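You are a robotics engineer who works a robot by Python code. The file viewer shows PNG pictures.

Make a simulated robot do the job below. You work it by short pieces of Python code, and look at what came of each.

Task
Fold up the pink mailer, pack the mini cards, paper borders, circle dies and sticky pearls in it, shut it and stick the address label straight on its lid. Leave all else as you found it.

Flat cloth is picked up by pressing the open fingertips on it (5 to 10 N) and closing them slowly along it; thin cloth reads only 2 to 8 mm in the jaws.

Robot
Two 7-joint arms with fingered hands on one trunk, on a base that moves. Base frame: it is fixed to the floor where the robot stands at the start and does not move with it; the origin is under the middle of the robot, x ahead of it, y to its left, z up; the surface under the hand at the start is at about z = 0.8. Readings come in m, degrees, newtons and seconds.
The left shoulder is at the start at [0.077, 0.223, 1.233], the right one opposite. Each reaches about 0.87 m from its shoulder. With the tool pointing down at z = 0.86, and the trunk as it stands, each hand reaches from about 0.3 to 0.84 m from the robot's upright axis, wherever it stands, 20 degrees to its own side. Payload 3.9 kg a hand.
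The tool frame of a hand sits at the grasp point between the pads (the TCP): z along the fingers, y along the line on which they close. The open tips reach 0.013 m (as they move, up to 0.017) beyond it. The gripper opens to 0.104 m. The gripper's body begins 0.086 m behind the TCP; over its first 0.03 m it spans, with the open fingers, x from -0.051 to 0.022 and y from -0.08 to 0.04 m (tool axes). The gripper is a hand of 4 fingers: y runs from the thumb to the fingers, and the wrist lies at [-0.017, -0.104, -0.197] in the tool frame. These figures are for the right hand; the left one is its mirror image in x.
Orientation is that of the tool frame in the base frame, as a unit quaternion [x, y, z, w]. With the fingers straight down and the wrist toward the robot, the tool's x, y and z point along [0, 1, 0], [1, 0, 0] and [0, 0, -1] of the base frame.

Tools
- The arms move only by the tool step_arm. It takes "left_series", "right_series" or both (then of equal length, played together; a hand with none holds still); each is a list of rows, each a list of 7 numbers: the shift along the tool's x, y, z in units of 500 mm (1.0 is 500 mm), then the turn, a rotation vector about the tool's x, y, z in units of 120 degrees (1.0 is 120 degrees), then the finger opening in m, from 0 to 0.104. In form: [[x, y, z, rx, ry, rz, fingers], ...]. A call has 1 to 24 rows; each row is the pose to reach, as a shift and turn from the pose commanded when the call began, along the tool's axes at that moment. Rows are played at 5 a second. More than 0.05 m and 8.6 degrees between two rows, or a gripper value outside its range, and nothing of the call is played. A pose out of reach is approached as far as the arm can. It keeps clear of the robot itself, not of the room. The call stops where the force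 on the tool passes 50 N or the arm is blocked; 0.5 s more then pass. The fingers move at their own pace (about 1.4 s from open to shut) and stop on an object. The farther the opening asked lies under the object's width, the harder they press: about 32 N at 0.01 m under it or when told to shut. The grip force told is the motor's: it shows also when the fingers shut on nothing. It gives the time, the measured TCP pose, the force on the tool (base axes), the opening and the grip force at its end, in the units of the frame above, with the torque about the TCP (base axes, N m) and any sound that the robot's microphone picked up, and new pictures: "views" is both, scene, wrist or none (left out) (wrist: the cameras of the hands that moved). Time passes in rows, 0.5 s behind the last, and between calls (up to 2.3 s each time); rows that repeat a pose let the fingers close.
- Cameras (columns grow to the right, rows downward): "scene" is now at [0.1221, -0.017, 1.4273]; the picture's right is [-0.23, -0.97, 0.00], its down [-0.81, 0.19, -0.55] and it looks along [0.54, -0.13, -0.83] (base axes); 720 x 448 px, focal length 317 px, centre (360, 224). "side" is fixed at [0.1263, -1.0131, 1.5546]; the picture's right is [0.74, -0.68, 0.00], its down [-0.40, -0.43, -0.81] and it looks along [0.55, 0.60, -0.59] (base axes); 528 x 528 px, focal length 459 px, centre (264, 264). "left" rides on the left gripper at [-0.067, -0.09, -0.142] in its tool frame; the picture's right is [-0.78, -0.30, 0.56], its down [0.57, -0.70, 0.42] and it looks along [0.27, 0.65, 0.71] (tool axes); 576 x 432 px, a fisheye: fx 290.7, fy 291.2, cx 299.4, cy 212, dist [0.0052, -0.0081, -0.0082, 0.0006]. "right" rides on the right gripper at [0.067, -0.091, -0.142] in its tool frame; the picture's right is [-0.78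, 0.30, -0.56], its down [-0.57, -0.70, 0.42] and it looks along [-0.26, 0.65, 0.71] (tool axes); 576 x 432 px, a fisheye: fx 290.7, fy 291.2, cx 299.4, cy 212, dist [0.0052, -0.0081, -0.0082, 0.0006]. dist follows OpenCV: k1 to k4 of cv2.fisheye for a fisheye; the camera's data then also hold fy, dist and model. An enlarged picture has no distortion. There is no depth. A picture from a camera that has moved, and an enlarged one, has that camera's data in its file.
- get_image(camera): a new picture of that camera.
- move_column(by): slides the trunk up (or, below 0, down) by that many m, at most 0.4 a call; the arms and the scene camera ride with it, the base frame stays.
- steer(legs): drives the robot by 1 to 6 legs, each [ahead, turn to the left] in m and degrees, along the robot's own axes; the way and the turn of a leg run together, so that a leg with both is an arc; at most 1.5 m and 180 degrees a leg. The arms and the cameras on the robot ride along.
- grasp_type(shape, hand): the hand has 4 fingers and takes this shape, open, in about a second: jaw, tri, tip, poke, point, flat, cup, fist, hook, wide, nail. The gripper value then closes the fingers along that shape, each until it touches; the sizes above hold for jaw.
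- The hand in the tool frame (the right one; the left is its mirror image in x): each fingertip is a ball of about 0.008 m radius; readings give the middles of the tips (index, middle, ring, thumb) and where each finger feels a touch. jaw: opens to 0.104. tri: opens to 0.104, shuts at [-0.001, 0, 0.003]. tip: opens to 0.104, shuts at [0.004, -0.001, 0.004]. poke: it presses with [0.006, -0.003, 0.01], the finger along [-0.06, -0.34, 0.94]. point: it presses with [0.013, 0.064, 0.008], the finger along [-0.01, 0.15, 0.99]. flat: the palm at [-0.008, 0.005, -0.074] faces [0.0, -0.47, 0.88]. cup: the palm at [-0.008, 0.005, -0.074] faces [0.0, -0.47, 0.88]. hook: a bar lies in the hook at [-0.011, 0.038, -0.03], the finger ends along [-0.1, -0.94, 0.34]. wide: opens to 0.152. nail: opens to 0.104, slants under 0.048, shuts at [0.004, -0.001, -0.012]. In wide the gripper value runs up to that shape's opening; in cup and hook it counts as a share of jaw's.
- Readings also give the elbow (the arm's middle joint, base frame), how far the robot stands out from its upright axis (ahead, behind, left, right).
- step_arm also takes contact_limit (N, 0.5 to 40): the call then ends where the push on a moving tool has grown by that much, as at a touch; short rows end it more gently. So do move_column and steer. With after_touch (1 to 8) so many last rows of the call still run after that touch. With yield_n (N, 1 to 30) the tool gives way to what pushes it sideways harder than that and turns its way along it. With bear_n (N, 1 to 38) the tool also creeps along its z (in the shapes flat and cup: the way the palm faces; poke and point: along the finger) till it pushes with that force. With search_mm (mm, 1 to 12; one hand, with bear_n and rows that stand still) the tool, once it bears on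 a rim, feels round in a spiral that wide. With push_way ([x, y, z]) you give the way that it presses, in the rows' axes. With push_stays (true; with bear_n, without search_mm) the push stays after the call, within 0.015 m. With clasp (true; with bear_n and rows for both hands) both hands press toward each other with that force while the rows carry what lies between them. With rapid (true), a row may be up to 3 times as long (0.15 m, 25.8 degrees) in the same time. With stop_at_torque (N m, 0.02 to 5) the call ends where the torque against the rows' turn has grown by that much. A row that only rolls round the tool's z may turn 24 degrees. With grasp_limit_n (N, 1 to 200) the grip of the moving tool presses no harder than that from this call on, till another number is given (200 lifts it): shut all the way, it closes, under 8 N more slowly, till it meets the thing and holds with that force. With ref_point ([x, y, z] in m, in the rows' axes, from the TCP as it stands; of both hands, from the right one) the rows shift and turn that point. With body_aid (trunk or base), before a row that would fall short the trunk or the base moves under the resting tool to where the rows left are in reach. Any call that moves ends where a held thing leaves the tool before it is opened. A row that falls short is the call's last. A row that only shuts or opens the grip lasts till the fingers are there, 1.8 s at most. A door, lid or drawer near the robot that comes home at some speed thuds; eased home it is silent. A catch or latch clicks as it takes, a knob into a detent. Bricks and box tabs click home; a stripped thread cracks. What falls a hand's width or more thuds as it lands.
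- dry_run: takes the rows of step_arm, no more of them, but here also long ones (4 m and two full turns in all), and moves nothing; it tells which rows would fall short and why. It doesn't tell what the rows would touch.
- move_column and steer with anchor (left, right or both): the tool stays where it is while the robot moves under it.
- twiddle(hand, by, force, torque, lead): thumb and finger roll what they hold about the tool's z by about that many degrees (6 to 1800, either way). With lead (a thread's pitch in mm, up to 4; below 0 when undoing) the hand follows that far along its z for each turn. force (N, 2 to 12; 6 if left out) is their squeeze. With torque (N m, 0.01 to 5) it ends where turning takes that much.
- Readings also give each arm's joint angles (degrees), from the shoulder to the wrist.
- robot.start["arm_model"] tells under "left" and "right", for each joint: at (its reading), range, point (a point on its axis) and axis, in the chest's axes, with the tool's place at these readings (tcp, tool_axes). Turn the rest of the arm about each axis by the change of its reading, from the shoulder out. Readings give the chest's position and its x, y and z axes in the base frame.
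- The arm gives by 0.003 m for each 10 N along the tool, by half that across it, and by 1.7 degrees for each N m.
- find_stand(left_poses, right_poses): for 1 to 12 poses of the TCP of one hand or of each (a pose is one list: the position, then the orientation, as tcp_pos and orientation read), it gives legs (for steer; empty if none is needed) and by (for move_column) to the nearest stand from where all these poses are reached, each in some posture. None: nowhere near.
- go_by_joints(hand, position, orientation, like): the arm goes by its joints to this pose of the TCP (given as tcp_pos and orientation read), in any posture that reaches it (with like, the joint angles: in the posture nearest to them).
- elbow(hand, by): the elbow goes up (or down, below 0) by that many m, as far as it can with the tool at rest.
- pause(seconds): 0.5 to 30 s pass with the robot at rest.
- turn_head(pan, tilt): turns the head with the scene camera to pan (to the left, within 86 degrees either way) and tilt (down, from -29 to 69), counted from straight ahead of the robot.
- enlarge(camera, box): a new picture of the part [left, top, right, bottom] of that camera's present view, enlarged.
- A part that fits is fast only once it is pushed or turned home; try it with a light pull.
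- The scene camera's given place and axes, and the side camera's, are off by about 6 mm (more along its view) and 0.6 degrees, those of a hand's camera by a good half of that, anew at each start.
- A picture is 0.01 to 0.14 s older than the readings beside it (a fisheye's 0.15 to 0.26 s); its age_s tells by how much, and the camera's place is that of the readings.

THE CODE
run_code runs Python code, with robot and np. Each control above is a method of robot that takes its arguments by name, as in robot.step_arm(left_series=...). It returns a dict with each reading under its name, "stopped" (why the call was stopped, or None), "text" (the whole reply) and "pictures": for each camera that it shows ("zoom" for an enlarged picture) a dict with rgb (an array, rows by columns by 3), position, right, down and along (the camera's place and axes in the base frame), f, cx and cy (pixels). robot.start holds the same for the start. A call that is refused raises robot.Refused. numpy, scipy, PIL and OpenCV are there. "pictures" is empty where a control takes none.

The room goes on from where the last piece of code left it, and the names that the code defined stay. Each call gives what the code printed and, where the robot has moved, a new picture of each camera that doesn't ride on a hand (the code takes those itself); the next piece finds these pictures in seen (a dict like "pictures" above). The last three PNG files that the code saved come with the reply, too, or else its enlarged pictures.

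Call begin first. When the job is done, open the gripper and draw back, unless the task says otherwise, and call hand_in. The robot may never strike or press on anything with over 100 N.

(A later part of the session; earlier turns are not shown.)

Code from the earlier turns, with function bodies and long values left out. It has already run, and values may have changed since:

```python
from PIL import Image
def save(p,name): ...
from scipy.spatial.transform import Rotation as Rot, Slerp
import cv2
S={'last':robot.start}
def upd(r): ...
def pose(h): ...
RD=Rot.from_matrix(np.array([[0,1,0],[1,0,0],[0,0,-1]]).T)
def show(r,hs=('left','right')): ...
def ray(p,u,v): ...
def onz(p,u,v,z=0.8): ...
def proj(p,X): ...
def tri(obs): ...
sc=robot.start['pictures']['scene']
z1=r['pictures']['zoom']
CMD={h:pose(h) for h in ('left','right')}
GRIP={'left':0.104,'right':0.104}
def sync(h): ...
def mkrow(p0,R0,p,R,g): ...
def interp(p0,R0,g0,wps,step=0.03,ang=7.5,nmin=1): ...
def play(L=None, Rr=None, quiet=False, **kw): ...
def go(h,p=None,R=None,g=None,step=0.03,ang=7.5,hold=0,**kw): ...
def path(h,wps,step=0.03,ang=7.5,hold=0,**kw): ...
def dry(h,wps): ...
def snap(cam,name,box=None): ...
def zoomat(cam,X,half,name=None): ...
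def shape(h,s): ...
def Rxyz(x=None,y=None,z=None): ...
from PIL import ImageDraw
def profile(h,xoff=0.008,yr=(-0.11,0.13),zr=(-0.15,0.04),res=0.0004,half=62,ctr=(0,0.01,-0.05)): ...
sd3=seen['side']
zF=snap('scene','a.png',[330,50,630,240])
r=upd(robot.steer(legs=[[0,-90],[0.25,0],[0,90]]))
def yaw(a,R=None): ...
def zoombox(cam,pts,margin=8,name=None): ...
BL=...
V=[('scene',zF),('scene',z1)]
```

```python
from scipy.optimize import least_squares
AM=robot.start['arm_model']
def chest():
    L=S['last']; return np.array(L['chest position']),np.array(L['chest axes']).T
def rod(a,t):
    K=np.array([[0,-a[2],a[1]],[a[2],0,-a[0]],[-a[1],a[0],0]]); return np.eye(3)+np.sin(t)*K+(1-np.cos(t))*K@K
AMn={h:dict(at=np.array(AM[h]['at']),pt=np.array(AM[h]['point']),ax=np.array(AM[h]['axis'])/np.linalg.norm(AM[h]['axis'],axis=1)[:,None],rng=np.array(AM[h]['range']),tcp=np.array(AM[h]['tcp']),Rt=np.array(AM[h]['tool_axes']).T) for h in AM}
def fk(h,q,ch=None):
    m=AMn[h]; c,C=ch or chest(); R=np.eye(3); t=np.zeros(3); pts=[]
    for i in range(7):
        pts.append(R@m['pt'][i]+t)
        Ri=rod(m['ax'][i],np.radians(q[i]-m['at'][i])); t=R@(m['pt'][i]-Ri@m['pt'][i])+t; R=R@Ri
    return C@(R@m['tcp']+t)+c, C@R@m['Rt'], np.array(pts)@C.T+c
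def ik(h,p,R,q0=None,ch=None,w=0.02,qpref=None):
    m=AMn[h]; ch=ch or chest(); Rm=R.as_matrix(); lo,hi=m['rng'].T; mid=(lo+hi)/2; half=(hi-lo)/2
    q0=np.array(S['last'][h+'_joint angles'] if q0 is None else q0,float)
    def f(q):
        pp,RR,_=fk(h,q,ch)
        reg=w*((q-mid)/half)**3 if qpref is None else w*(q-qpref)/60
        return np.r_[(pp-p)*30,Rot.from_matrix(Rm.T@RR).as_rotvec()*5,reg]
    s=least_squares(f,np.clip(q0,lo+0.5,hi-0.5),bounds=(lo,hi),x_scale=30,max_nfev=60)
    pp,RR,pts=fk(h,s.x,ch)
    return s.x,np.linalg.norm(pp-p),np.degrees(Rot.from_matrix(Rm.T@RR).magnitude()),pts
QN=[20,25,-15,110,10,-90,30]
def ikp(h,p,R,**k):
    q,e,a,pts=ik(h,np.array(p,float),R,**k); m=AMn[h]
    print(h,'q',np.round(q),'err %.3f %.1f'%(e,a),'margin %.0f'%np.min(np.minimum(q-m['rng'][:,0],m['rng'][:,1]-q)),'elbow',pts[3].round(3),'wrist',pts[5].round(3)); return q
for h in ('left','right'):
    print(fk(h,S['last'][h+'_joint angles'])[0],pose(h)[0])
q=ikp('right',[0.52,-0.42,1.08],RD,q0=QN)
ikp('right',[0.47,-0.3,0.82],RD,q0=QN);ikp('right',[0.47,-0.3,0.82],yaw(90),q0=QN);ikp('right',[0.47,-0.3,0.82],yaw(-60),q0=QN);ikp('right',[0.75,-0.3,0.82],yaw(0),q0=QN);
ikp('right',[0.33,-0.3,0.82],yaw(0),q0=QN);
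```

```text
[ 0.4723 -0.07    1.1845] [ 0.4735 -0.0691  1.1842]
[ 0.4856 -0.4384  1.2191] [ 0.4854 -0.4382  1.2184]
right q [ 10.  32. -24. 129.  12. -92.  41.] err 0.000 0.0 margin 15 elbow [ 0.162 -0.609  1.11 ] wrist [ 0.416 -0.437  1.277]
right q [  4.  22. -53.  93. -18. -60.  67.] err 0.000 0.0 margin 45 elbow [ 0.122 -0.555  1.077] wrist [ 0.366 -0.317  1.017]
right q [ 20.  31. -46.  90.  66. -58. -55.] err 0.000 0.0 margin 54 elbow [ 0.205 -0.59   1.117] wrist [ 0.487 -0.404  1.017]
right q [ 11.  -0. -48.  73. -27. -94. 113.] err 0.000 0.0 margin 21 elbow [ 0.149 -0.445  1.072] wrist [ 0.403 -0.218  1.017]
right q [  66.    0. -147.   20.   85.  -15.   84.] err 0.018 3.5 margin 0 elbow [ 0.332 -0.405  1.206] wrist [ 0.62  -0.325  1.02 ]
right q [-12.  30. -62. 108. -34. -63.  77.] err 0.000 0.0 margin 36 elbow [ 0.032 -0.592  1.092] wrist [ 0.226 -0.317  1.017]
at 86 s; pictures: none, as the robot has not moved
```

```python
r=upd(robot.move_column(by=0.08)); sync('left'); sync('right')
def gbj(h,p,R,like=None):
    q=ikp(h,p,R,q0=QN if like is None else like)
    r=upd(robot.go_by_joints(hand=h,position=[float(x) for x in p],orientation=[float(x) for x in R.as_quat()],like=[float(x) for x in q])); sync(h); show(r,[h]); print(r[h+'_joint angles'],r[h+'_elbow']); return r
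gbj('right',[0.52,-0.42,1.19],RD)
for p,a in [([0.52,-0.42,1.10],0),([0.50,-0.36,1.03],45),([0.48,-0.35,1.02],-20)]:
    r=go('right',p,yaw(a)); print(r['right_joint angles']); V.append(('right',zoombox('right',BL)))
go('right',[0.50,-0.44,1.14],yaw(10))
for p,a in [([0.50,-0.10,1.12],0),([0.50,-0.15,1.03],-45),([0.48,-0.15,1.02],20)]:
    r=go('left',p,yaw(a)); print(r['left_joint angles']); V.append(('left',zoombox('left',BL)))
Image.fromarray(np.vstack([np.hstack([v[1]['rgb'] for v in V[-6:-3]]),np.hstack([v[1]['rgb'] for v in V[-3:]])])).save('a.png')
print({k:v for k,v in V[-1][1].items() if k!='rgb'})
```

```text
right q [ 13.  31. -22. 131.  14. -97.  40.] err 0.000 0.0 margin 13 elbow [ 0.178 -0.605  1.194] wrist [ 0.416 -0.437  1.387]
t 90.7 stopped: None
  right p [0.5188, -0.4205, 1.1911] q [0.707, 0.707, 0.0, -0.001] F [0.2, -0.1, 0.2] open 0.0 grip 0.1
[13.9, 34.7, -23.3, 131.4, 16.4, -95.8, 43.2] [0.1806, -0.6206, 1.2017]
t 92.0 stopped: None
  right p [0.5213, -0.4205, 1.0985] q [0.707, 0.707, -0.001, -0.001] F [-0.1, 0.1, 0.1] open 0.0 grip 0.1
[6.0, 34.2, -28.8, 123.8, 8.6, -81.1, 44.0]
t 93.7 stopped: None
  right p [0.5017, -0.3596, 1.029] q [0.383, 0.924, -0.002, 0.0] F [-0.3, 0.1, -0.2] open 0.0 grip 0.1
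[10.0, 43.2, -37.1, 117.2, 36.7, -58.0, 5.2]
t 96.0 stopped: None
  right p [0.4814, -0.3498, 1.018] q [0.818, 0.575, 0.001, 0.002] F [0.5, 0.9, 0.3] open 0.0 grip 0.0
[-0.5, 14.6, -40.5, 110.6, -22.5, -83.8, 63.6]
t 97.7 stopped: None
  right p [0.5017, -0.4407, 1.1378] q [0.642, 0.766, -0.001, 0.003] F [-0.8, -0.2, 0.3] open 0.0 grip 0.0
t 99.2 stopped: None
  left p [0.499, -0.1009, 1.1207] q [0.707, 0.707, 0.002, 0.0] F [-0.5, -0.3, 0.0] open 0.0 grip 0.0
[6.0, 21.3, -29.6, 125.0, 0.5, -87.9, 36.0]
t 100.9 stopped: None
  left p [0.5017, -0.15, 1.0283] q [0.924, 0.382, -0.001, 0.001] F [0.7, -0.8, -0.7] open 0.0 grip 0.1
[9.5, 31.1, -33.9, 114.0, 33.4, -64.6, -2.6]
t 103.2 stopped: None
  left p [0.4802, -0.1501, 1.0189] q [0.574, 0.819, 0.0, 0.002] F [0.0, -0.1, 0.5] open 0.0 grip 0.0
[1.1, 12.0, -41.7, 108.7, -22.9, -83.4, 61.5]
{'position': array([ 0.4185, -0.2431,  1.1617]), 'right': array([-0.0104, -0.831 , -0.5561]), 'down': array([-0.8544,  0.2964, -0.4269]), 'along': array([ 0.5195,  0.4707, -0.7132]), 'f': 196.4, 'cx': 154.6, 'cy': 154.6, 'age_s': 0.159}
at 103 s; pictures: scene, side, a.png
```

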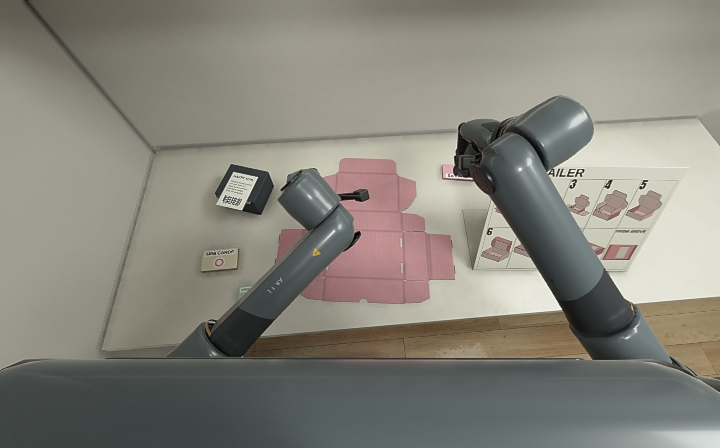

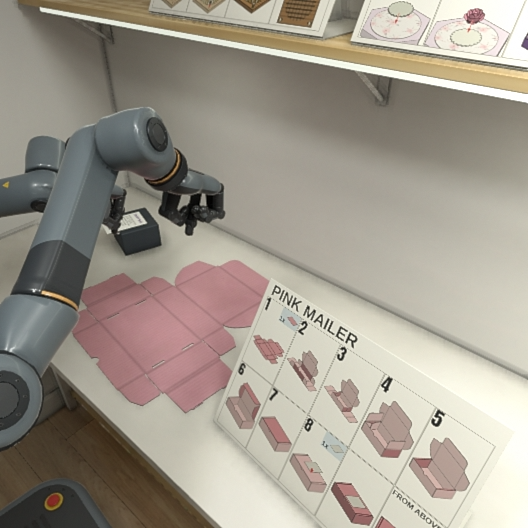

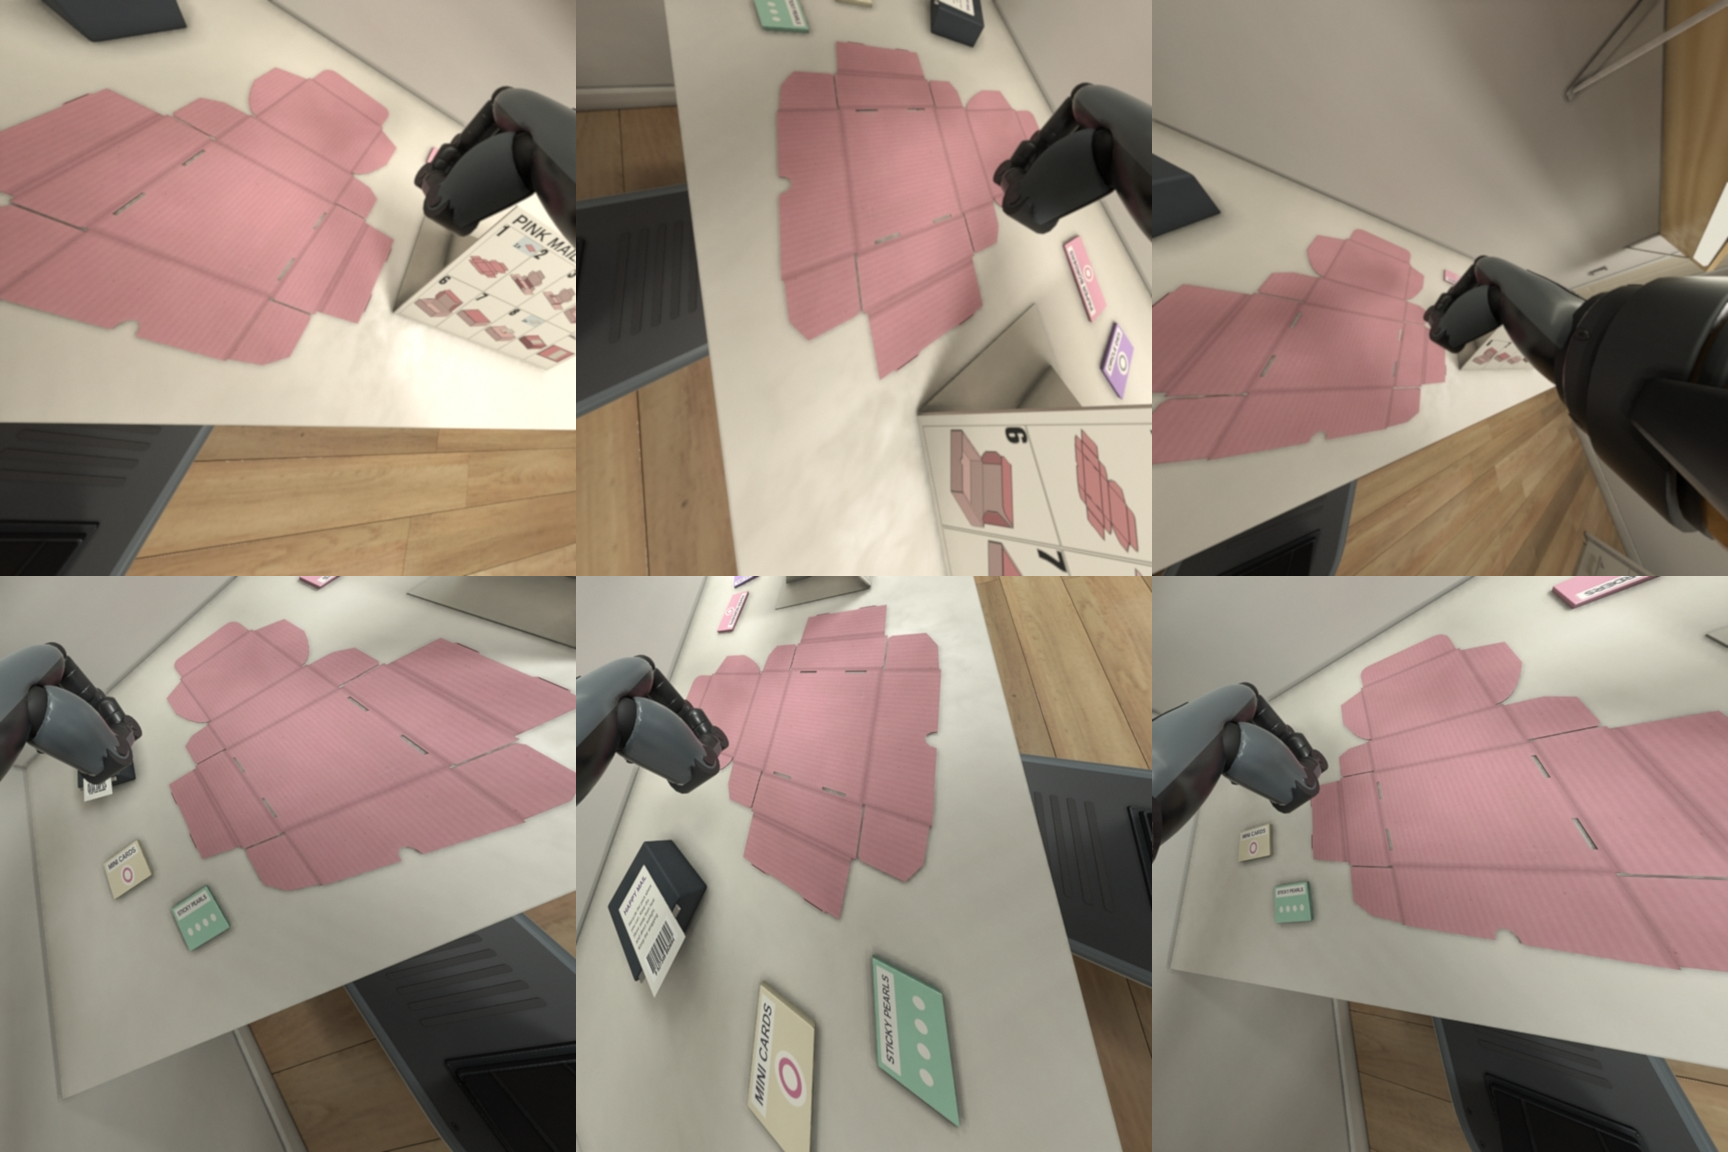

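```python
r=go('left',[0.47,-0.21,0.85],yaw(-30))
def tipw(h,i=0):
    p,R=pose(h); return p+R.apply(S['last'][h+'_fingertips'][i])
r=go('left',[0.47,-0.21,0.80],step=0.004,contact_limit=3); print(r['text'])
print(tipw('left'))
```

```text
t 105.2 stopped: None
  left p [0.4707, -0.2092, 0.8496] q [0.866, 0.501, 0.0, -0.003] F [-0.6, -0.3, -0.3] open 0.0 grip 0.1
t 108.3 stopped: stopped in row 13 (left hand): the force on the tool changed by as much as was asked; the commanded pose now lies on the row's line, as far along as the tool got
  left p [0.4706, -0.2096, 0.8113] q [0.865, 0.501, 0.0, -0.003] F [-0.3, -0.7, -0.8] open 0.0 grip 0.1
clock: 108.3
left_tcp_pos: [0.4706, -0.2096, 0.8113]
left_orientation: [0.865, 0.501, 0.0, -0.003]
left_contact_force: [-0.3, -0.7, -0.8]
left_wrist_torque: [-0.05, 0.03, -0.01]
left_opening: 0.0
left_grip_force: 0.1
left_shape: poke
left_fingertips: [[-0.0058, -0.012, -0.0018], [0.0117, -0.003, -0.046], [0.0305, -0.0072, -0.0538], [-0.0178, -0.0027, -0.0348]]
left_joint angles: [11.0, 18.7, -57.1, 73.1, -1.5, -31.2, 35.3]
left_elbow: [0.1367, 0.0414, 1.1584]
right_tcp_pos: [0.5008, -0.44, 1.1394]
right_orientation: [0.643, 0.766, -0.001, 0.003]
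right_contact_force: [0.3, -0.4, -0.7]
right_wrist_torque: [0.01, -0.01, 0.03]
right_opening: 0.0
right_grip_force: 0.0
right_shape: poke
right_fingertips: [[0.0057, -0.0109, -0.0019], [-0.0112, -0.0017, -0.046], [-0.0304, -0.0062, -0.0536], [0.0168, -0.0023, -0.0355]]
right_joint angles: [1.9, 32.6, -18.8, 131.8, 17.1, -84.5, 27.5]
right_elbow: [0.1202, -0.6151, 1.1838]
left joints allow a turn about the tool's z of: [40.0, -50.0]
trunk travel left (down, up): [-0.886, 0.054]
robot x, y, heading: [-0.0026, -0.251, 1.7]
stands out: [0.538, 0.235, 0.37, 0.444]
chest position: [0.001, -0.2517, 1.4328]
chest axes: [[0.9996, 0.0283, -0.0001], [-0.0283, 0.9996, 0.0], [0.0001, 0.0, 1.0]]
head pan, tilt: [-0.1, 62.0]
stopped in row 13 (left hand): the force on the tool changed by as much as was asked; the commanded pose now lies on the row's line, as far along as the tool got
[ 0.4573 -0.2087  0.8131]
at 108 s; pictures: scene, side
```

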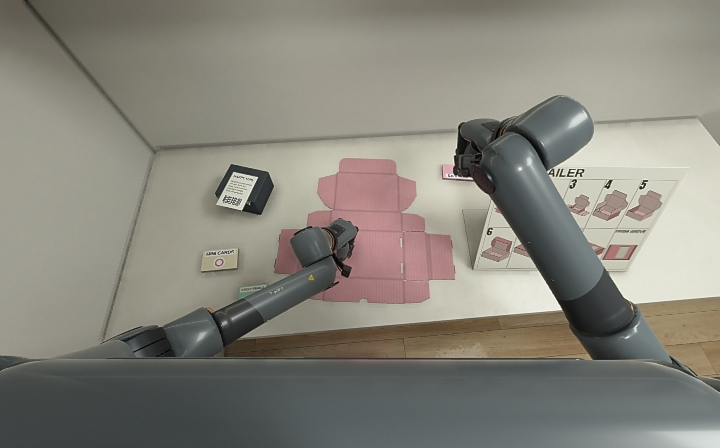

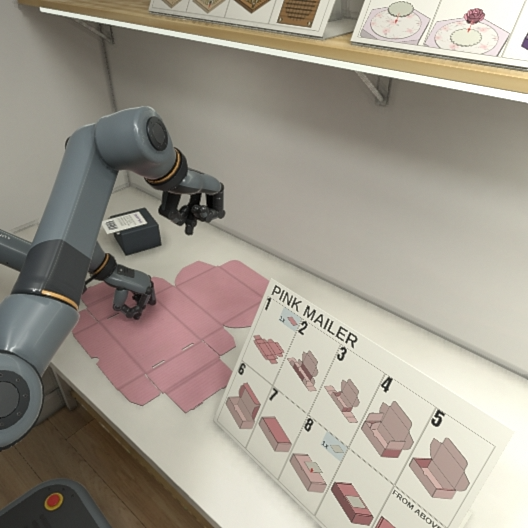

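```python
def touches(h):
    return {k:v for k,v in S['last'].items() if k.startswith(h) and ('touch' in k or 'feel' in k)}
for z in [0.8105,0.8095,0.8085,0.8075,0.8065,0.8055,0.8045]:
    r=go('left',[0.47,-0.21,z],hold=3,quiet=True)
    print(z,r['left_tcp_pos'],r['left_contact_force'],tipw('left'),touches('left'))
    if r['left_contact_force'][2]>5: break
print(r['text'])
```

```text
0.8105 [0.4708, -0.21, 0.8102] [-0.1, 0.9, 4.3] [ 0.4595 -0.2106  0.8107] {'left_touch': [[-0.01, -0.0089, 0.008], None, None, None]}
0.8095 [0.4679, -0.2099, 0.816] [-5.2, 3.3, 15.1] [ 0.4663 -0.2174  0.8121] {'left_touch': [[-0.011, 0.0051, 0.0129], None, None, None]}
clock: 110.6
left_tcp_pos: [0.4679, -0.2099, 0.816]
left_orientation: [0.866, 0.5, -0.001, 0.004]
left_contact_force: [-5.2, 3.3, 15.1]
left_mean force: [-3.52, 2.67, 12.11]
left_wrist_torque: [-0.14, 0.03, -0.08]
left_opening: 0.0
left_grip_force: 0.1
left_shape: poke
left_fingertips: [[-0.0073, 0.0023, 0.004], [0.0117, -0.003, -0.046], [0.0305, -0.0072, -0.0538], [-0.0072, -0.0041, -0.0389]]
left_touch: [[-0.011, 0.0051, 0.0129], -, -, -]
left_joint angles: [10.7, 19.2, -57.1, 74.1, -1.1, -31.1, 35.2]
left_elbow: [0.1351, 0.0465, 1.1602]
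right_tcp_pos: [0.4982, -0.4396, 1.1405]
right_orientation: [0.643, 0.766, 0.0, 0.005]
right_contact_force: [0.0, -0.1, 0.5]
right_mean force: [-0.15, 0.14, 0.08]
right_wrist_torque: [-0.04, 0.02, -0.03]
right_opening: 0.0
right_grip_force: 0.0
right_shape: poke
right_fingertips: [[0.0057, -0.0109, -0.0019], [-0.0112, -0.0017, -0.046], [-0.0304, -0.0062, -0.0536], [0.0168, -0.0023, -0.0355]]
right_joint angles: [1.9, 32.6, -18.8, 131.8, 17.1, -84.5, 27.5]
right_elbow: [0.122, -0.6192, 1.1842]
left joints allow a turn about the tool's z of: [40.0, -50.0]
trunk travel left (down, up): [-0.886, 0.054]
robot x, y, heading: [-0.0027, -0.251, 1.7]
stands out: [0.536, 0.235, 0.373, 0.443]
chest position: [-0.0008, -0.251, 1.4327]
chest axes: [[0.9996, 0.0287, 0.0019], [-0.0287, 0.9996, -0.0004], [-0.0019, 0.0004, 1.0]]
head pan, tilt: [-0.1, 62.0]
at 111 s; pictures: scene, side
```

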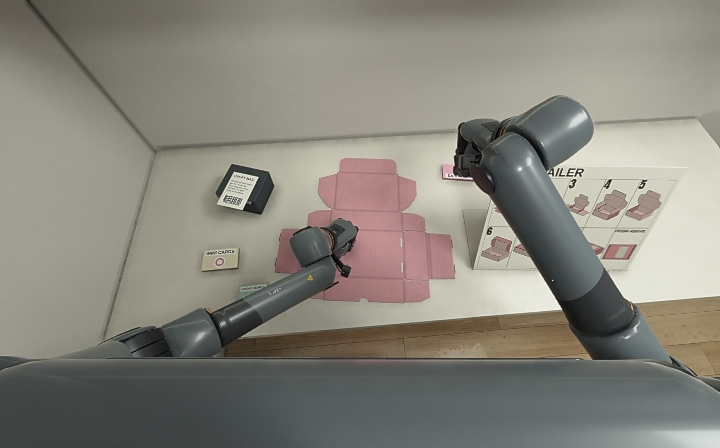

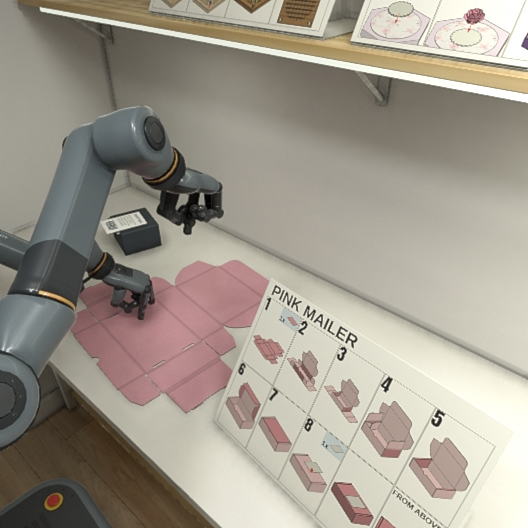

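```python
r=go('left',[0.468,-0.21,0.90])
for s in ['poke','point']:
    shape('left',s)
    for g in [0.104,0.05,0.02,0.0,0.05]:
        try:
            r=go('left',g=g,hold=8,quiet=True); print(s,g,r['left_opening'],r['left_fingertips'])
        except robot.Refused as e: print(e)
go('left',[0.45,0.0,1.1],yaw(0))
```

```text
t 111.9 stopped: None
  left p [0.4665, -0.2107, 0.899] q [0.866, 0.501, 0.0, 0.0] F [0.2, -0.3, 0.1] open 0.0 grip 0.0
left poke 0.0 [[-0.0068, 0.0007, 0.0024], [0.0117, -0.003, -0.046], [0.0305, -0.0072, -0.0538], [-0.0076, -0.0027, -0.0398]]
poke 0.104 0.0 [[-0.0068, 0.0007, 0.0024], [0.0117, -0.003, -0.046], [0.0305, -0.0072, -0.0538], [-0.0076, -0.0027, -0.0398]]
poke 0.05 0.0 [[-0.0068, 0.0007, 0.0024], [0.0117, -0.003, -0.046], [0.0305, -0.0072, -0.0538], [-0.0076, -0.0027, -0.0398]]
poke 0.02 0.0 [[-0.0068, 0.0007, 0.0024], [0.0117, -0.003, -0.046], [0.0305, -0.0072, -0.0538], [-0.0076, -0.0027, -0.0398]]
poke 0.0 0.0 [[-0.0068, 0.0007, 0.0024], [0.0117, -0.003, -0.046], [0.0305, -0.0072, -0.0538], [-0.0076, -0.0027, -0.0398]]
poke 0.05 0.0 [[-0.0068, 0.0007, 0.0024], [0.0117, -0.003, -0.046], [0.0305, -0.0072, -0.0538], [-0.0076, -0.0027, -0.0398]]
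left point 0.0 [[-0.0128, 0.0636, -0.0019], [0.0115, -0.0077, -0.05], [0.03, -0.0095, -0.0549], [-0.021, 0.0319, -0.0277]]
point 0.104 0.0 [[-0.0129, 0.0634, -0.0003], [0.0112, -0.0064, -0.0557], [0.0301, -0.01, -0.0622], [-0.0189, 0.0292, -0.0261]]
point 0.05 0.0 [[-0.0129, 0.0634, -0.0003], [0.0112, -0.0064, -0.0557], [0.0301, -0.01, -0.0622], [-0.0189, 0.0292, -0.0261]]
point 0.02 0.0 [[-0.0129, 0.0634, -0.0003], [0.0112, -0.0064, -0.0557], [0.0301, -0.01, -0.0622], [-0.0189, 0.0292, -0.0261]]
point 0.0 0.0 [[-0.0129, 0.0634, -0.0003], [0.0112, -0.0064, -0.0557], [0.0301, -0.01, -0.0622], [-0.0189, 0.0292, -0.0261]]
point 0.05 0.0 [[-0.0129, 0.0634, -0.0003], [0.0112, -0.0064, -0.0557], [0.0301, -0.01, -0.0622], [-0.0189, 0.0292, -0.0261]]
t 166.0 stopped: None
  left p [0.4486, 0.0014, 1.0981] q [0.708, 0.706, -0.002, 0.001] F [0.0, 0.4, 1.0] open 0.0 grip 0.1
at 166 s; pictures: scene, side
```

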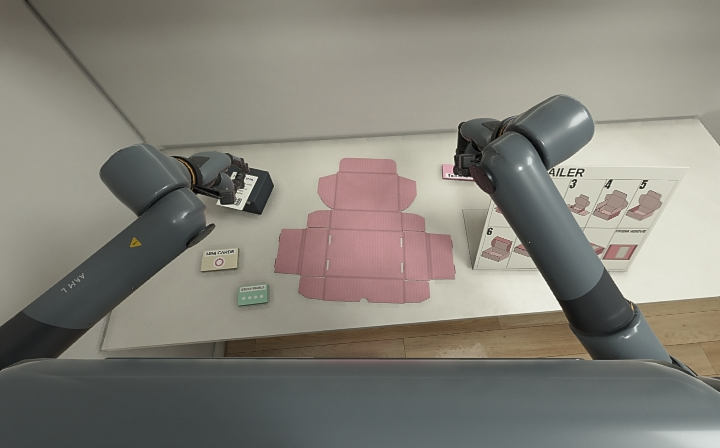

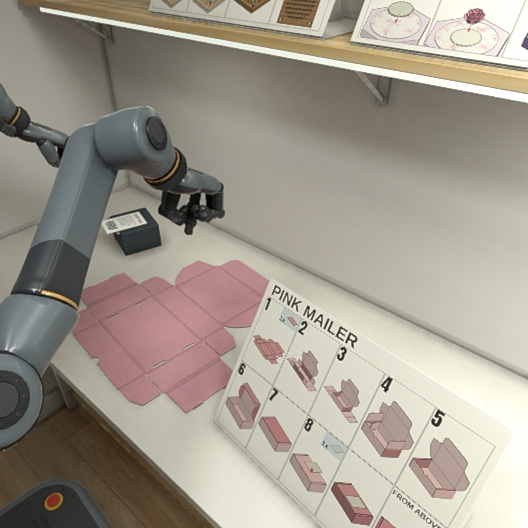

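```python
from scipy.spatial import cKDTree
from scipy import ndimage as ndi
def pinkness(rgb):
    a=rgb.astype(float); return (a[...,0]-a[...,1])/(a.sum(2)/3+20)
def outline(rgb,th=0.14):
    a=rgb.astype(float); k=pinkness(rgb); m=(k>th)&(a[...,2]>a[...,1]*0.98)&(a.sum(2)>150)
    m=ndi.binary_closing(m,iterations=2)
    lab,n=ndi.label(m); m=lab==(np.argmax(np.bincount(lab.ravel())[1:])+1); m=ndi.binary_fill_holes(m)
    big=cv2.resize(cv2.GaussianBlur(m.astype('float32'),(0,0),0.8),None,fx=3,fy=3,interpolation=cv2.INTER_LINEAR)>0.5
    c=max(cv2.findContours(big.astype('uint8'),cv2.RETR_EXTERNAL,cv2.CHAIN_APPROX_NONE)[0],key=len)[:,0,:].astype(float)
    c=(c+0.5)/3
    H,W=m.shape
    dark=ndi.binary_dilation(ndi.binary_opening(a.sum(2)<230,iterations=2),iterations=6)
    ok=(c[:,0]>5)&(c[:,0]<W-5)&(c[:,1]>5)&(c[:,1]<H-5)&~dark[np.clip(c[:,1].astype(int),0,H-1),np.clip(c[:,0].astype(int),0,W-1)]
    return c,ok
CAL={c:np.zeros(6) for c in ('scene','side','left','right')}
def fix(p,cam,x=None):
    x=CAL[cam] if x is None else x
    M=np.array([p['right'],p['down'],p['along']]).T
    M2=M@Rot.from_rotvec(x[3:]).as_matrix(); q=dict(p); q['position']=np.array(p['position'])+M@x[:3]; q['right'],q['down'],q['along']=M2.T; return q
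def backp(p,uv,z):
    d=p['along']+((uv[:,:1]-p['cx'])/p['f'])*p['right']+((uv[:,1:]-p['cy'])/p['f'])*p['down']
    return p['position']+d*((z-p['position'][2])/d[:,2:])
OL=[outline(p['rgb']) for c,p in V]
ZT=0.8022
cams=list(CAL); ref=3
def res(x,ret=False):
    X=x[:24].reshape(4,6)
    e=x[24:].reshape(-1,2)
    rp=backp(fix(V[ref][1],'scene',X[0]),OL[ref][0],ZT)[:,:2]+e[ref]
    tg=np.roll(rp,-6,0)-np.roll(rp,6,0); nr=np.stack([tg[:,1],-tg[:,0]],1); nr/=np.linalg.norm(nr,axis=1)[:,None]+1e-12
    T=cKDTree(rp); out=[]
    for i,(c,p) in enumerate(V):
        if i==ref: out.append(np.zeros(1)); continue
        uv=OL[i][0][OL[i][1]]; uv=uv[::max(1,len(uv)//250)]
        w=backp(fix(p,c,X[cams.index(c)]),uv,ZT)[:,:2]+e[i]
        d,j=T.query(w); out.append(((w-rp[j])*nr[j]).sum(1)/0.001)
    if ret: return out
    sg=np.array([[.006]*3+[.01]*3]*2+[[.0035]*3+[.006]*3]*2)
    return np.r_[np.concatenate(out),(X/sg).ravel()*2,e.ravel()/0.001*4]
x0=np.zeros(24+2*len(V))
print([round(float(np.median(np.abs(o))),2) for o in res(x0,True)])
s=least_squares(res,x0,loss='soft_l1',f_scale=1.0,x_scale=0.005,diff_step=None,max_nfev=40)
print([round(float(np.median(np.abs(o))),2) for o in res(s.x,True)])
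for i,c in enumerate(cams): CAL[c]=s.x[6*i:6*i+6]; print(c,CAL[c][:3]*1000,np.degrees(CAL[c][3:]))
print(s.x[24:].reshape(-1,2).T*1000)
```

```text
[1.41, 1.45, 11.44, 0.0, 7.04, 7.33, 0.75, 50.49, 37.96, 35.58, 8.47, 8.84, 7.27]
[0.69, 0.83, 0.4, 0.0, 0.29, 0.46, 0.38, 18.35, 15.89, 19.37, 0.29, 0.49, 0.58]
scene [ 2.6704 13.2638 24.4251] [-0.0233  0.6122 -0.1958]
side [-18.1603   4.3322  34.2084] [-0.0591  0.2964  0.0889]
left [15.1958 12.329  -7.7977] [-0.1552 -0.1427  0.3412]
right [-42.0584 -60.039  -93.8638] [-0.6175  4.8964 -3.7129]
[[  7.2378   0.6157  -0.0094   0.4384   0.0305   0.1474  -9.5737 -19.7411   0.0597  -0.213   -0.0696  -0.0259  -1.9171]
 [ -9.662   -8.5536  -0.5089   1.1307  -1.3156   3.4043   0.137   11.3899  26.0645  -4.4117  -0.1701  -7.9172   4.3677]]
at 166 s; pictures: none, as the robot has not moved
```

```python
def pinkness(rgb):
    a=rgb.astype(float); return (a[...,0]+0.8*a[...,2]-1.8*a[...,1])/(a.sum(2)/3+20)
def outline(rgb,th=0.14):
    a=rgb.astype(float); k=pinkness(rgb); m=(k>th)&(a.sum(2)>200)&(a[...,2]>a[...,1]*0.9)
    m=ndi.binary_opening(m,iterations=1)
    m=ndi.binary_closing(m,iterations=2)
    lab,n=ndi.label(m); m=lab==(np.argmax(np.bincount(lab.ravel())[1:])+1); m=ndi.binary_fill_holes(m)
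    big=cv2.resize(cv2.GaussianBlur(m.astype('float32'),(0,0),0.8),None,fx=3,fy=3,interpolation=cv2.INTER_LINEAR)>0.5
    c=max(cv2.findContours(big.astype('uint8'),cv2.RETR_EXTERNAL,cv2.CHAIN_APPROX_NONE)[0],key=len)[:,0,:].astype(float)
    c=(c+0.5)/3
    H,W=m.shape
    dark=ndi.binary_dilation(ndi.binary_opening(a.sum(2)<230,iterations=2),iterations=6)
    ok=(c[:,0]>5)&(c[:,0]<W-5)&(c[:,1]>5)&(c[:,1]<H-5)&~dark[np.clip(c[:,1].astype(int),0,H-1),np.clip(c[:,0].astype(int),0,W-1)]
    return c,ok
OL=[outline(p['rgb'],0.17) for c,p in V]
im=Image.new('RGB',(900,900),'white'); d=ImageDraw.Draw(im)
cols=['red','orange','green','black','blue','cyan','magenta','brown','gold','gray','purple','lime','navy']
for i,(c,p) in enumerate(V):
    w=backp(p,OL[i][0][OL[i][1]],ZT)
    for X in w[::3]: d.point(((0.05-X[1])*1500,(0.87-X[0])*1500),fill=cols[i])
im.save('a.png')
print([round(float(np.median(np.abs(o))),2) for o in res(x0,True)])
s=least_squares(res,x0,loss='soft_l1',f_scale=1.0,x_scale=0.005,diff_step=None,max_nfev=40)
print([round(float(np.median(np.abs(o))),2) for o in res(s.x,True)])
for i,c in enumerate(cams): CAL[c]=s.x[6*i:6*i+6]; print(c,CAL[c][:3]*1000,np.degrees(CAL[c][3:]))
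print(s.x[24:].reshape(-1,2).T*1000)
```

```text
[1.51, 1.53, 11.46, 0.0, 7.14, 7.12, 0.81, 8.27, 7.06, 8.55, 8.3, 9.04, 7.22]
[0.25, 0.27, 0.38, 0.0, 0.25, 0.29, 0.23, 0.62, 0.49, 0.98, 0.64, 0.44, 0.51]
scene [ 5.0974 -1.753   0.5221] [-0.2319  0.3786 -0.3054]
side [ 2.2944 -3.3918  4.0788] [ 0.0429  0.1648 -0.0113]
left [ 1.0933  2.2341 -9.97  ] [-0.2283  0.095   0.0612]
right [-1.6372 -2.2239 -0.9532] [0.0795 0.0095 0.4853]
[[ 0.1199 -0.0397  0.0248  0.1447 -0.3095 -0.0199 -0.2615 -0.2831  0.1563 -0.0107  0.2386  0.185  -0.0854]
 [-0.1428 -0.165   0.008   0.1457  0.2352 -0.3129  0.031  -1.54    0.5256  1.4512 -0.1104  0.763  -0.874 ]]
at 166 s; pictures: a.png
```

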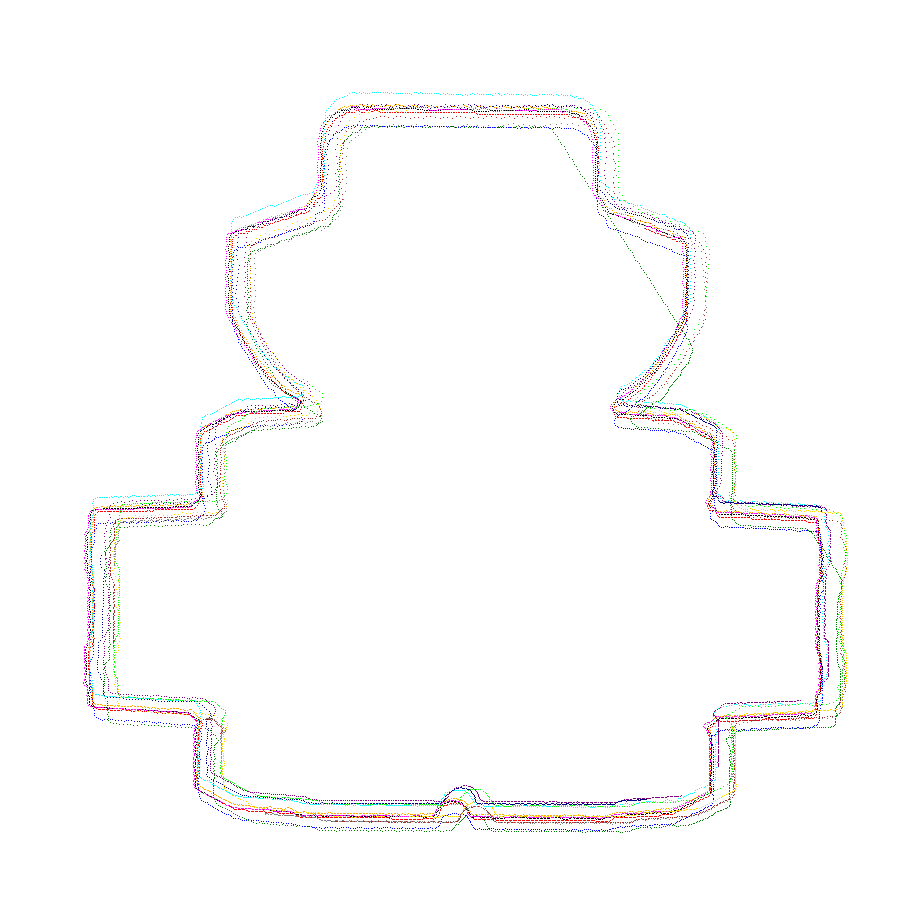

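```python
def snap(cam,name=None,box=None):
    if box is None: p=robot.get_image(camera=cam)['pictures'][cam]
    else: p=robot.enlarge(camera=cam,box=list(box))['pictures']['zoom']
    if name: save(p,name)
    return fix(p,cam)
def zoombox(cam,pts,margin=8,name=None):
    p=snap(cam)
    uv=np.array([proj(p,X) for X in pts]); H,W=p['rgb'].shape[:2]
    lo=np.maximum(uv.min(0)-margin,0); hi=np.minimum(uv.max(0)+margin,[W,H])
    return snap(cam,name,[int(lo[0]),int(lo[1]),int(hi[0]),int(hi[1])])
def ortho(p,z,xr,yr,res=0.0005,grid=0.02,name=None,T=None):
    xs=np.arange(xr[1],xr[0],-res); ys=np.arange(yr[1],yr[0],-res)
    Y,X=np.meshgrid(ys,xs); P=np.stack([X.ravel(),Y.ravel(),np.full(X.size,z)],1)
    if T is not None: P=T(P)
    P=P-p['position']
    c=np.stack([P@p['right'],P@p['down'],P@p['along']],1)
    u=(p['cx']-0.5+p['f']*c[:,0]/c[:,2]).reshape(X.shape).astype('float32'); v=(p['cy']-0.5+p['f']*c[:,1]/c[:,2]).reshape(X.shape).astype('float32')
    im=Image.fromarray(cv2.remap(p['rgb'],u,v,cv2.INTER_CUBIC)); d=ImageDraw.Draw(im,'RGBA')
    if grid:
        for y in np.arange(np.ceil(yr[0]/grid)*grid,yr[1],grid):
            a=(yr[1]-y)/res; d.line([(a,0),(a,im.size[1])],fill=(0,90,255,70)); d.text((a+2,2),'%d'%round(y*1000),fill=(0,0,0))
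        for x in np.arange(np.ceil(xr[0]/grid)*grid,xr[1],grid):
            a=(xr[1]-x)/res; d.line([(0,a),(im.size[0],a)],fill=(0,90,255,70)); d.text((2,a+2),'%d'%round(x*1000),fill=(0,0,0))
    if name: im.save(name)
    return im
zb=zoombox('scene',BL)
c,ok=outline(zb['rgb'],0.17); w=backp(zb,c,ZT)[:,:2]
# symmetry axis
def symres(x):
    R=rod(np.array([0,0,1.]),x[1])[:2,:2]; l=(w-[0.47,x[0]])@R
    return cKDTree(l).query(l[::5]*[1,-1])[0]*1000
s=least_squares(symres,[-0.26,0],loss='soft_l1',x_scale=0.01); print(s.x[0],np.degrees(s.x[1]),np.median(s.fun))
B=dict(o=np.array([0.47,s.x[0],0.0]),a=np.degrees(s.x[1]))
def b2w(P): return Rot.from_euler('z',B['a'],degrees=True).apply(P)+B['o']
ortho(zb,ZT,(-0.17,0.35),(-0.26,0.26),res=0.0004,name='a.png',T=b2w);
```

```text
-0.26445178667024893 -0.383413229997375 0.2903869048647969
at 166 s; pictures: a.png
```

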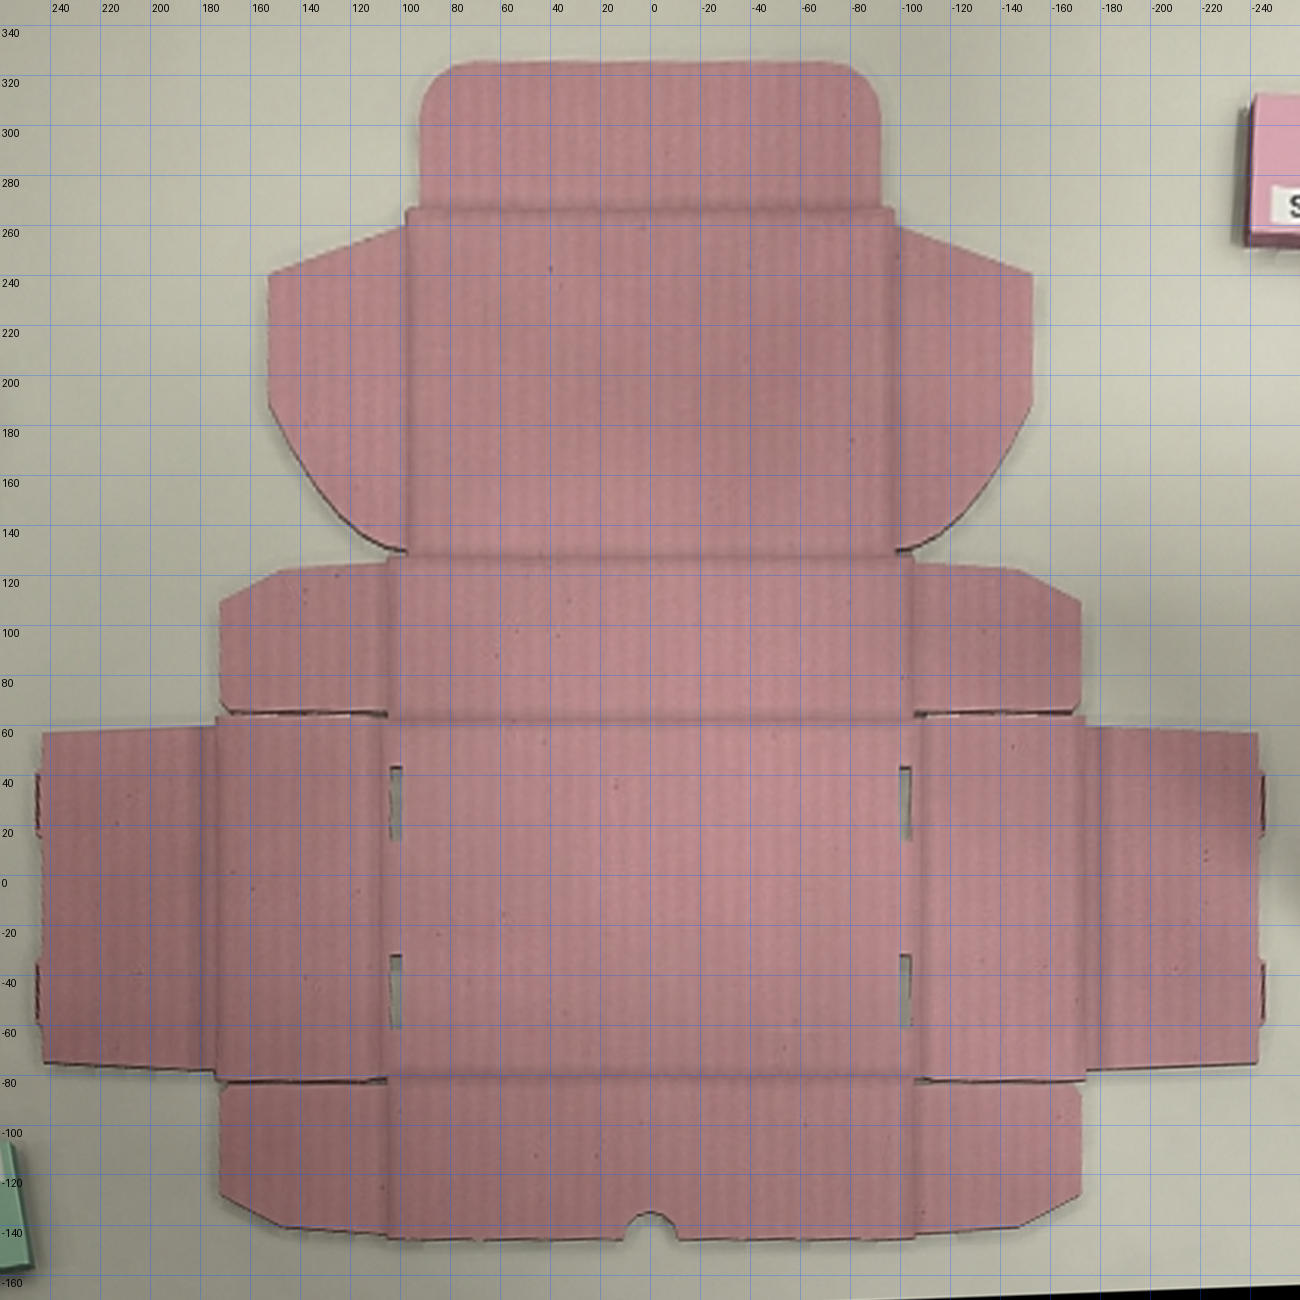

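```python
B['o']=b2w([-0.009,0,0]); B['o'][2]=0
def bR(R): return Rot.from_euler('z',B['a'],degrees=True)*R
def at(X,R,pt): return np.array(X,float)-R.apply(pt)
def tiltx(R,a): return R*Rot.from_euler('x',a,degrees=True)   # +a: tool y toward tool z (fingers side goes down)
def tilty(R,a): return R*Rot.from_euler('y',a,degrees=True)
def info(h):
    L=S['last']; p,R=pose(h)
    print(h,'tcp',p,'F',L[h+'_contact_force'],'mean',L.get(h+'_mean force'),'open',L[h+'_opening'],'touch',L.get(h+'_touch'))
    print('   tips w',np.round(p+R.apply(L[h+'_fingertips']),4).tolist(),'q',L[h+'_joint angles'])
r=upd(robot.move_column(by=-0.08)); sync('left'); sync('right')
shape('right','jaw'); shape('left','nail')
Rp=bR(yaw(80))
go('right',b2w([0.02,-0.045,0.93]),Rp,g=0.07)
go('right',b2w([0.02,-0.045,0.83]),Rp,g=0.07); info('right')
r=go('right',b2w([0.02,-0.045,0.805]),step=0.004,contact_limit=3); info('right')
def bear(h,n,rows=5,**kw):
    p,R=CMD[h]; return play(**{('L' if h=='left' else 'Rr'):[(p,R,GRIP[h])]*rows},bear_n=n,**kw)
r=bear('right',8,push_stays=True); info('right'); print(r['text'][-300:])
```

```text
right jaw 0.0891 [[0.0118, 0.0543, 0.0039], [-0.011, 0.0519, 0.0039], [-0.0338, 0.0554, 0.0007], [0.001, -0.0564, 0.0016]]
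left nail 0.0957 [[-0.0119, 0.0573, 0.0034], [0.011, -0.0041, -0.0467], [0.0299, -0.0083, -0.0548], [-0.002, -0.0554, 0.0032]]
t 172.1 stopped: None
  right p [0.4824, -0.3092, 0.9287] q [0.093, 0.996, 0.001, 0.002] F [0.7, -0.1, -0.3] open 0.0706 grip 0.0
t 173.2 stopped: None
  right p [0.4807, -0.3086, 0.8288] q [0.09, 0.996, -0.001, 0.001] F [-0.2, 0.9, -0.2] open 0.0706 grip 0.1
right tcp [ 0.4807 -0.3086  0.8288] F [-0.2, 0.9, -0.2] mean None open 0.0706 touch None
   tips w [[0.4772, -0.2656, 0.8243], [0.4986, -0.2682, 0.8246], [0.5211, -0.2722, 0.8291], [0.4729, -0.3523, 0.8254]] q [16.0, 30.5, -42.4, 92.7, 58.7, -55.5, -45.3]
t 174.9 stopped: stopped in row 6 (right hand): the force on the tool changed by as much as was asked; the commanded pose now lies on the row's line, as far along as the tool got
  right p [0.4819, -0.3084, 0.8165] q [0.09, 0.996, 0.0, 0.002] F [0.1, -0.6, 1.0] open 0.071 grip 0.0
right tcp [ 0.4819 -0.3084  0.8165] F [0.1, -0.6, 1.0] mean None open 0.071 touch [None, [-0.0097, 0.0436, 0.0138], None, None]
   tips w [[0.4793, -0.2636, 0.8134], [0.4999, -0.268, 0.8125], [0.5223, -0.272, 0.8169], [0.4742, -0.3521, 0.813]] q [16.2, 29.6, -43.0, 90.2, 59.0, -54.1, -46.8]
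t 176.4 stopped: None
  right p [0.4819, -0.308, 0.8161] q [0.089, 0.996, 0.004, 0.004] F [-0.6, -0.2, 8.8] open 0.0689 grip 0.0
right tcp [ 0.4819 -0.308   0.8161] F [-0.6, -0.2, 8.8] mean [-0.34, -0.44, 7.06] open 0.0689 touch [None, [-0.0093, 0.0421, 0.0124], None, [0.0046, -0.0503, 0.0115]]
   tips w [[0.4787, -0.264, 0.8135], [0.5002, -0.2684, 0.8126], [0.5222, -0.2716, 0.817], [0.4739, -0.3521, 0.8129]] q [16.2, 29.5, -42.9, 90.0, 59.3, -53.6, -47.3]
0, -160.0]
trunk travel left (down, up): [-0.806, 0.134]
robot x, y, heading: [-0.0026, -0.251, 1.7]
stands out: [0.535, 0.235, 0.525, 0.422]
chest position: [0.0012, -0.2516, 1.3534]
chest axes: [[0.9996, 0.0282, 0.0009], [-0.0282, 0.9996, -0.0001], [-0.0009, 0.0, 1.0]]
head pan, tilt: [-0.1, 62.0]
at 176 s; pictures: scene, side
```

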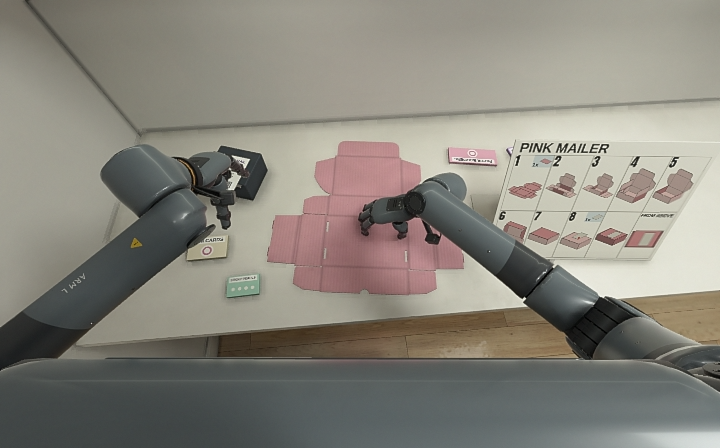

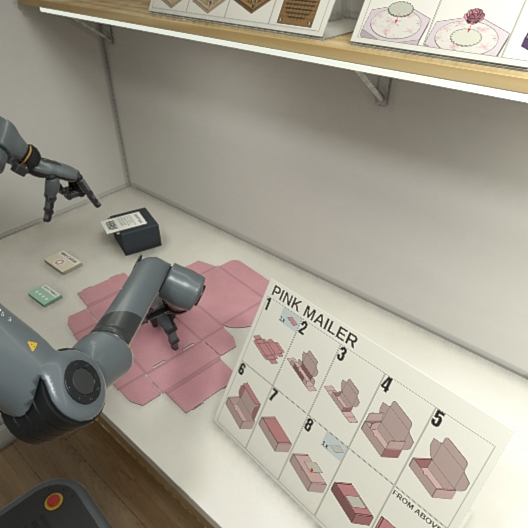

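```python
Rn=tiltx(bR(yaw(0)),-3)
NT={'left':np.array([0.0,-0.0245,-0.0034]),'right':np.array([0.0,-0.0245,-0.0034])}
go('left',at(b2w([-0.144,0.06,0.90]),Rn,NT['left']),Rn,g=0.045)
go('left',at(b2w([-0.144,0.06,0.815]),Rn,NT['left']),Rn,hold=2); info('left')
r=go('left',at(b2w([-0.144,0.06,0.795]),Rn,NT['left']),step=0.002,contact_limit=2.5); info('left')
r=bear('left',3); info('left')
def hz(h,X,half=40,name='a.png'): return zoomat(h,X,half,name)
z=hz('left',b2w([-0.14,0.06,0.802]),45)
```

```text
t 178.8 stopped: None
  left p [0.3403, -0.2032, 0.8977] q [0.71, 0.704, 0.02, 0.016] F [1.5, -0.7, -0.3] open 0.0449 grip 0.1
t 180.2 stopped: None
  left p [0.341, -0.2015, 0.8133] q [0.71, 0.704, 0.02, 0.016] F [0.2, -0.5, 0.8] open 0.0449 grip 0.0
left tcp [ 0.341  -0.2015  0.8133] F [0.2, -0.5, 0.8] mean [0.4, -0.24, -0.13] open 0.0449 touch None
   tips w [[0.3692, -0.2125, 0.8268], [0.3344, -0.1907, 0.8591], [0.3314, -0.1714, 0.8668], [0.3096, -0.2015, 0.8244]] q [-11.3, 25.8, -61.5, 102.7, -37.5, -58.5, 75.0]
t 182.7 stopped: stopped in row 10 (left hand): the force on the tool changed by as much as was asked; the commanded pose now lies on the row's line, as far along as the tool got
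  left p [0.3419, -0.2028, 0.7978] q [0.71, 0.704, 0.019, 0.018] F [0.1, -0.8, 2.6] open 0.0443 grip 0.1
left tcp [ 0.3419 -0.2028  0.7978] F [0.1, -0.8, 2.6] mean None open 0.0443 touch [[-0.0142, 0.025, -0.0036], None, None, None]
   tips w [[0.37, -0.2138, 0.8114], [0.3352, -0.1918, 0.8435], [0.3323, -0.1725, 0.8512], [0.3105, -0.2028, 0.8089]] q [-10.4, 25.3, -62.1, 99.3, -38.5, -56.8, 77.5]
t 184.0 stopped: None
  left p [0.3422, -0.2022, 0.798] q [0.71, 0.704, 0.019, 0.018] F [-1.3, -0.2, 3.1] open 0.0447 grip 0.1
left tcp [ 0.3422 -0.2022  0.798 ] F [-1.3, -0.2, 3.1] mean [-0.28, -0.18, 2.5] open 0.0447 touch [[-0.0144, 0.0251, -0.0043], None, None, None]
   tips w [[0.3703, -0.2132, 0.8116], [0.3355, -0.1912, 0.8437], [0.3326, -0.1719, 0.8514], [0.3108, -0.2022, 0.8091]] q [-10.4, 25.3, -62.1, 99.1, -38.5, -56.6, 77.6]
at 184 s; pictures: scene, side, a.png
```

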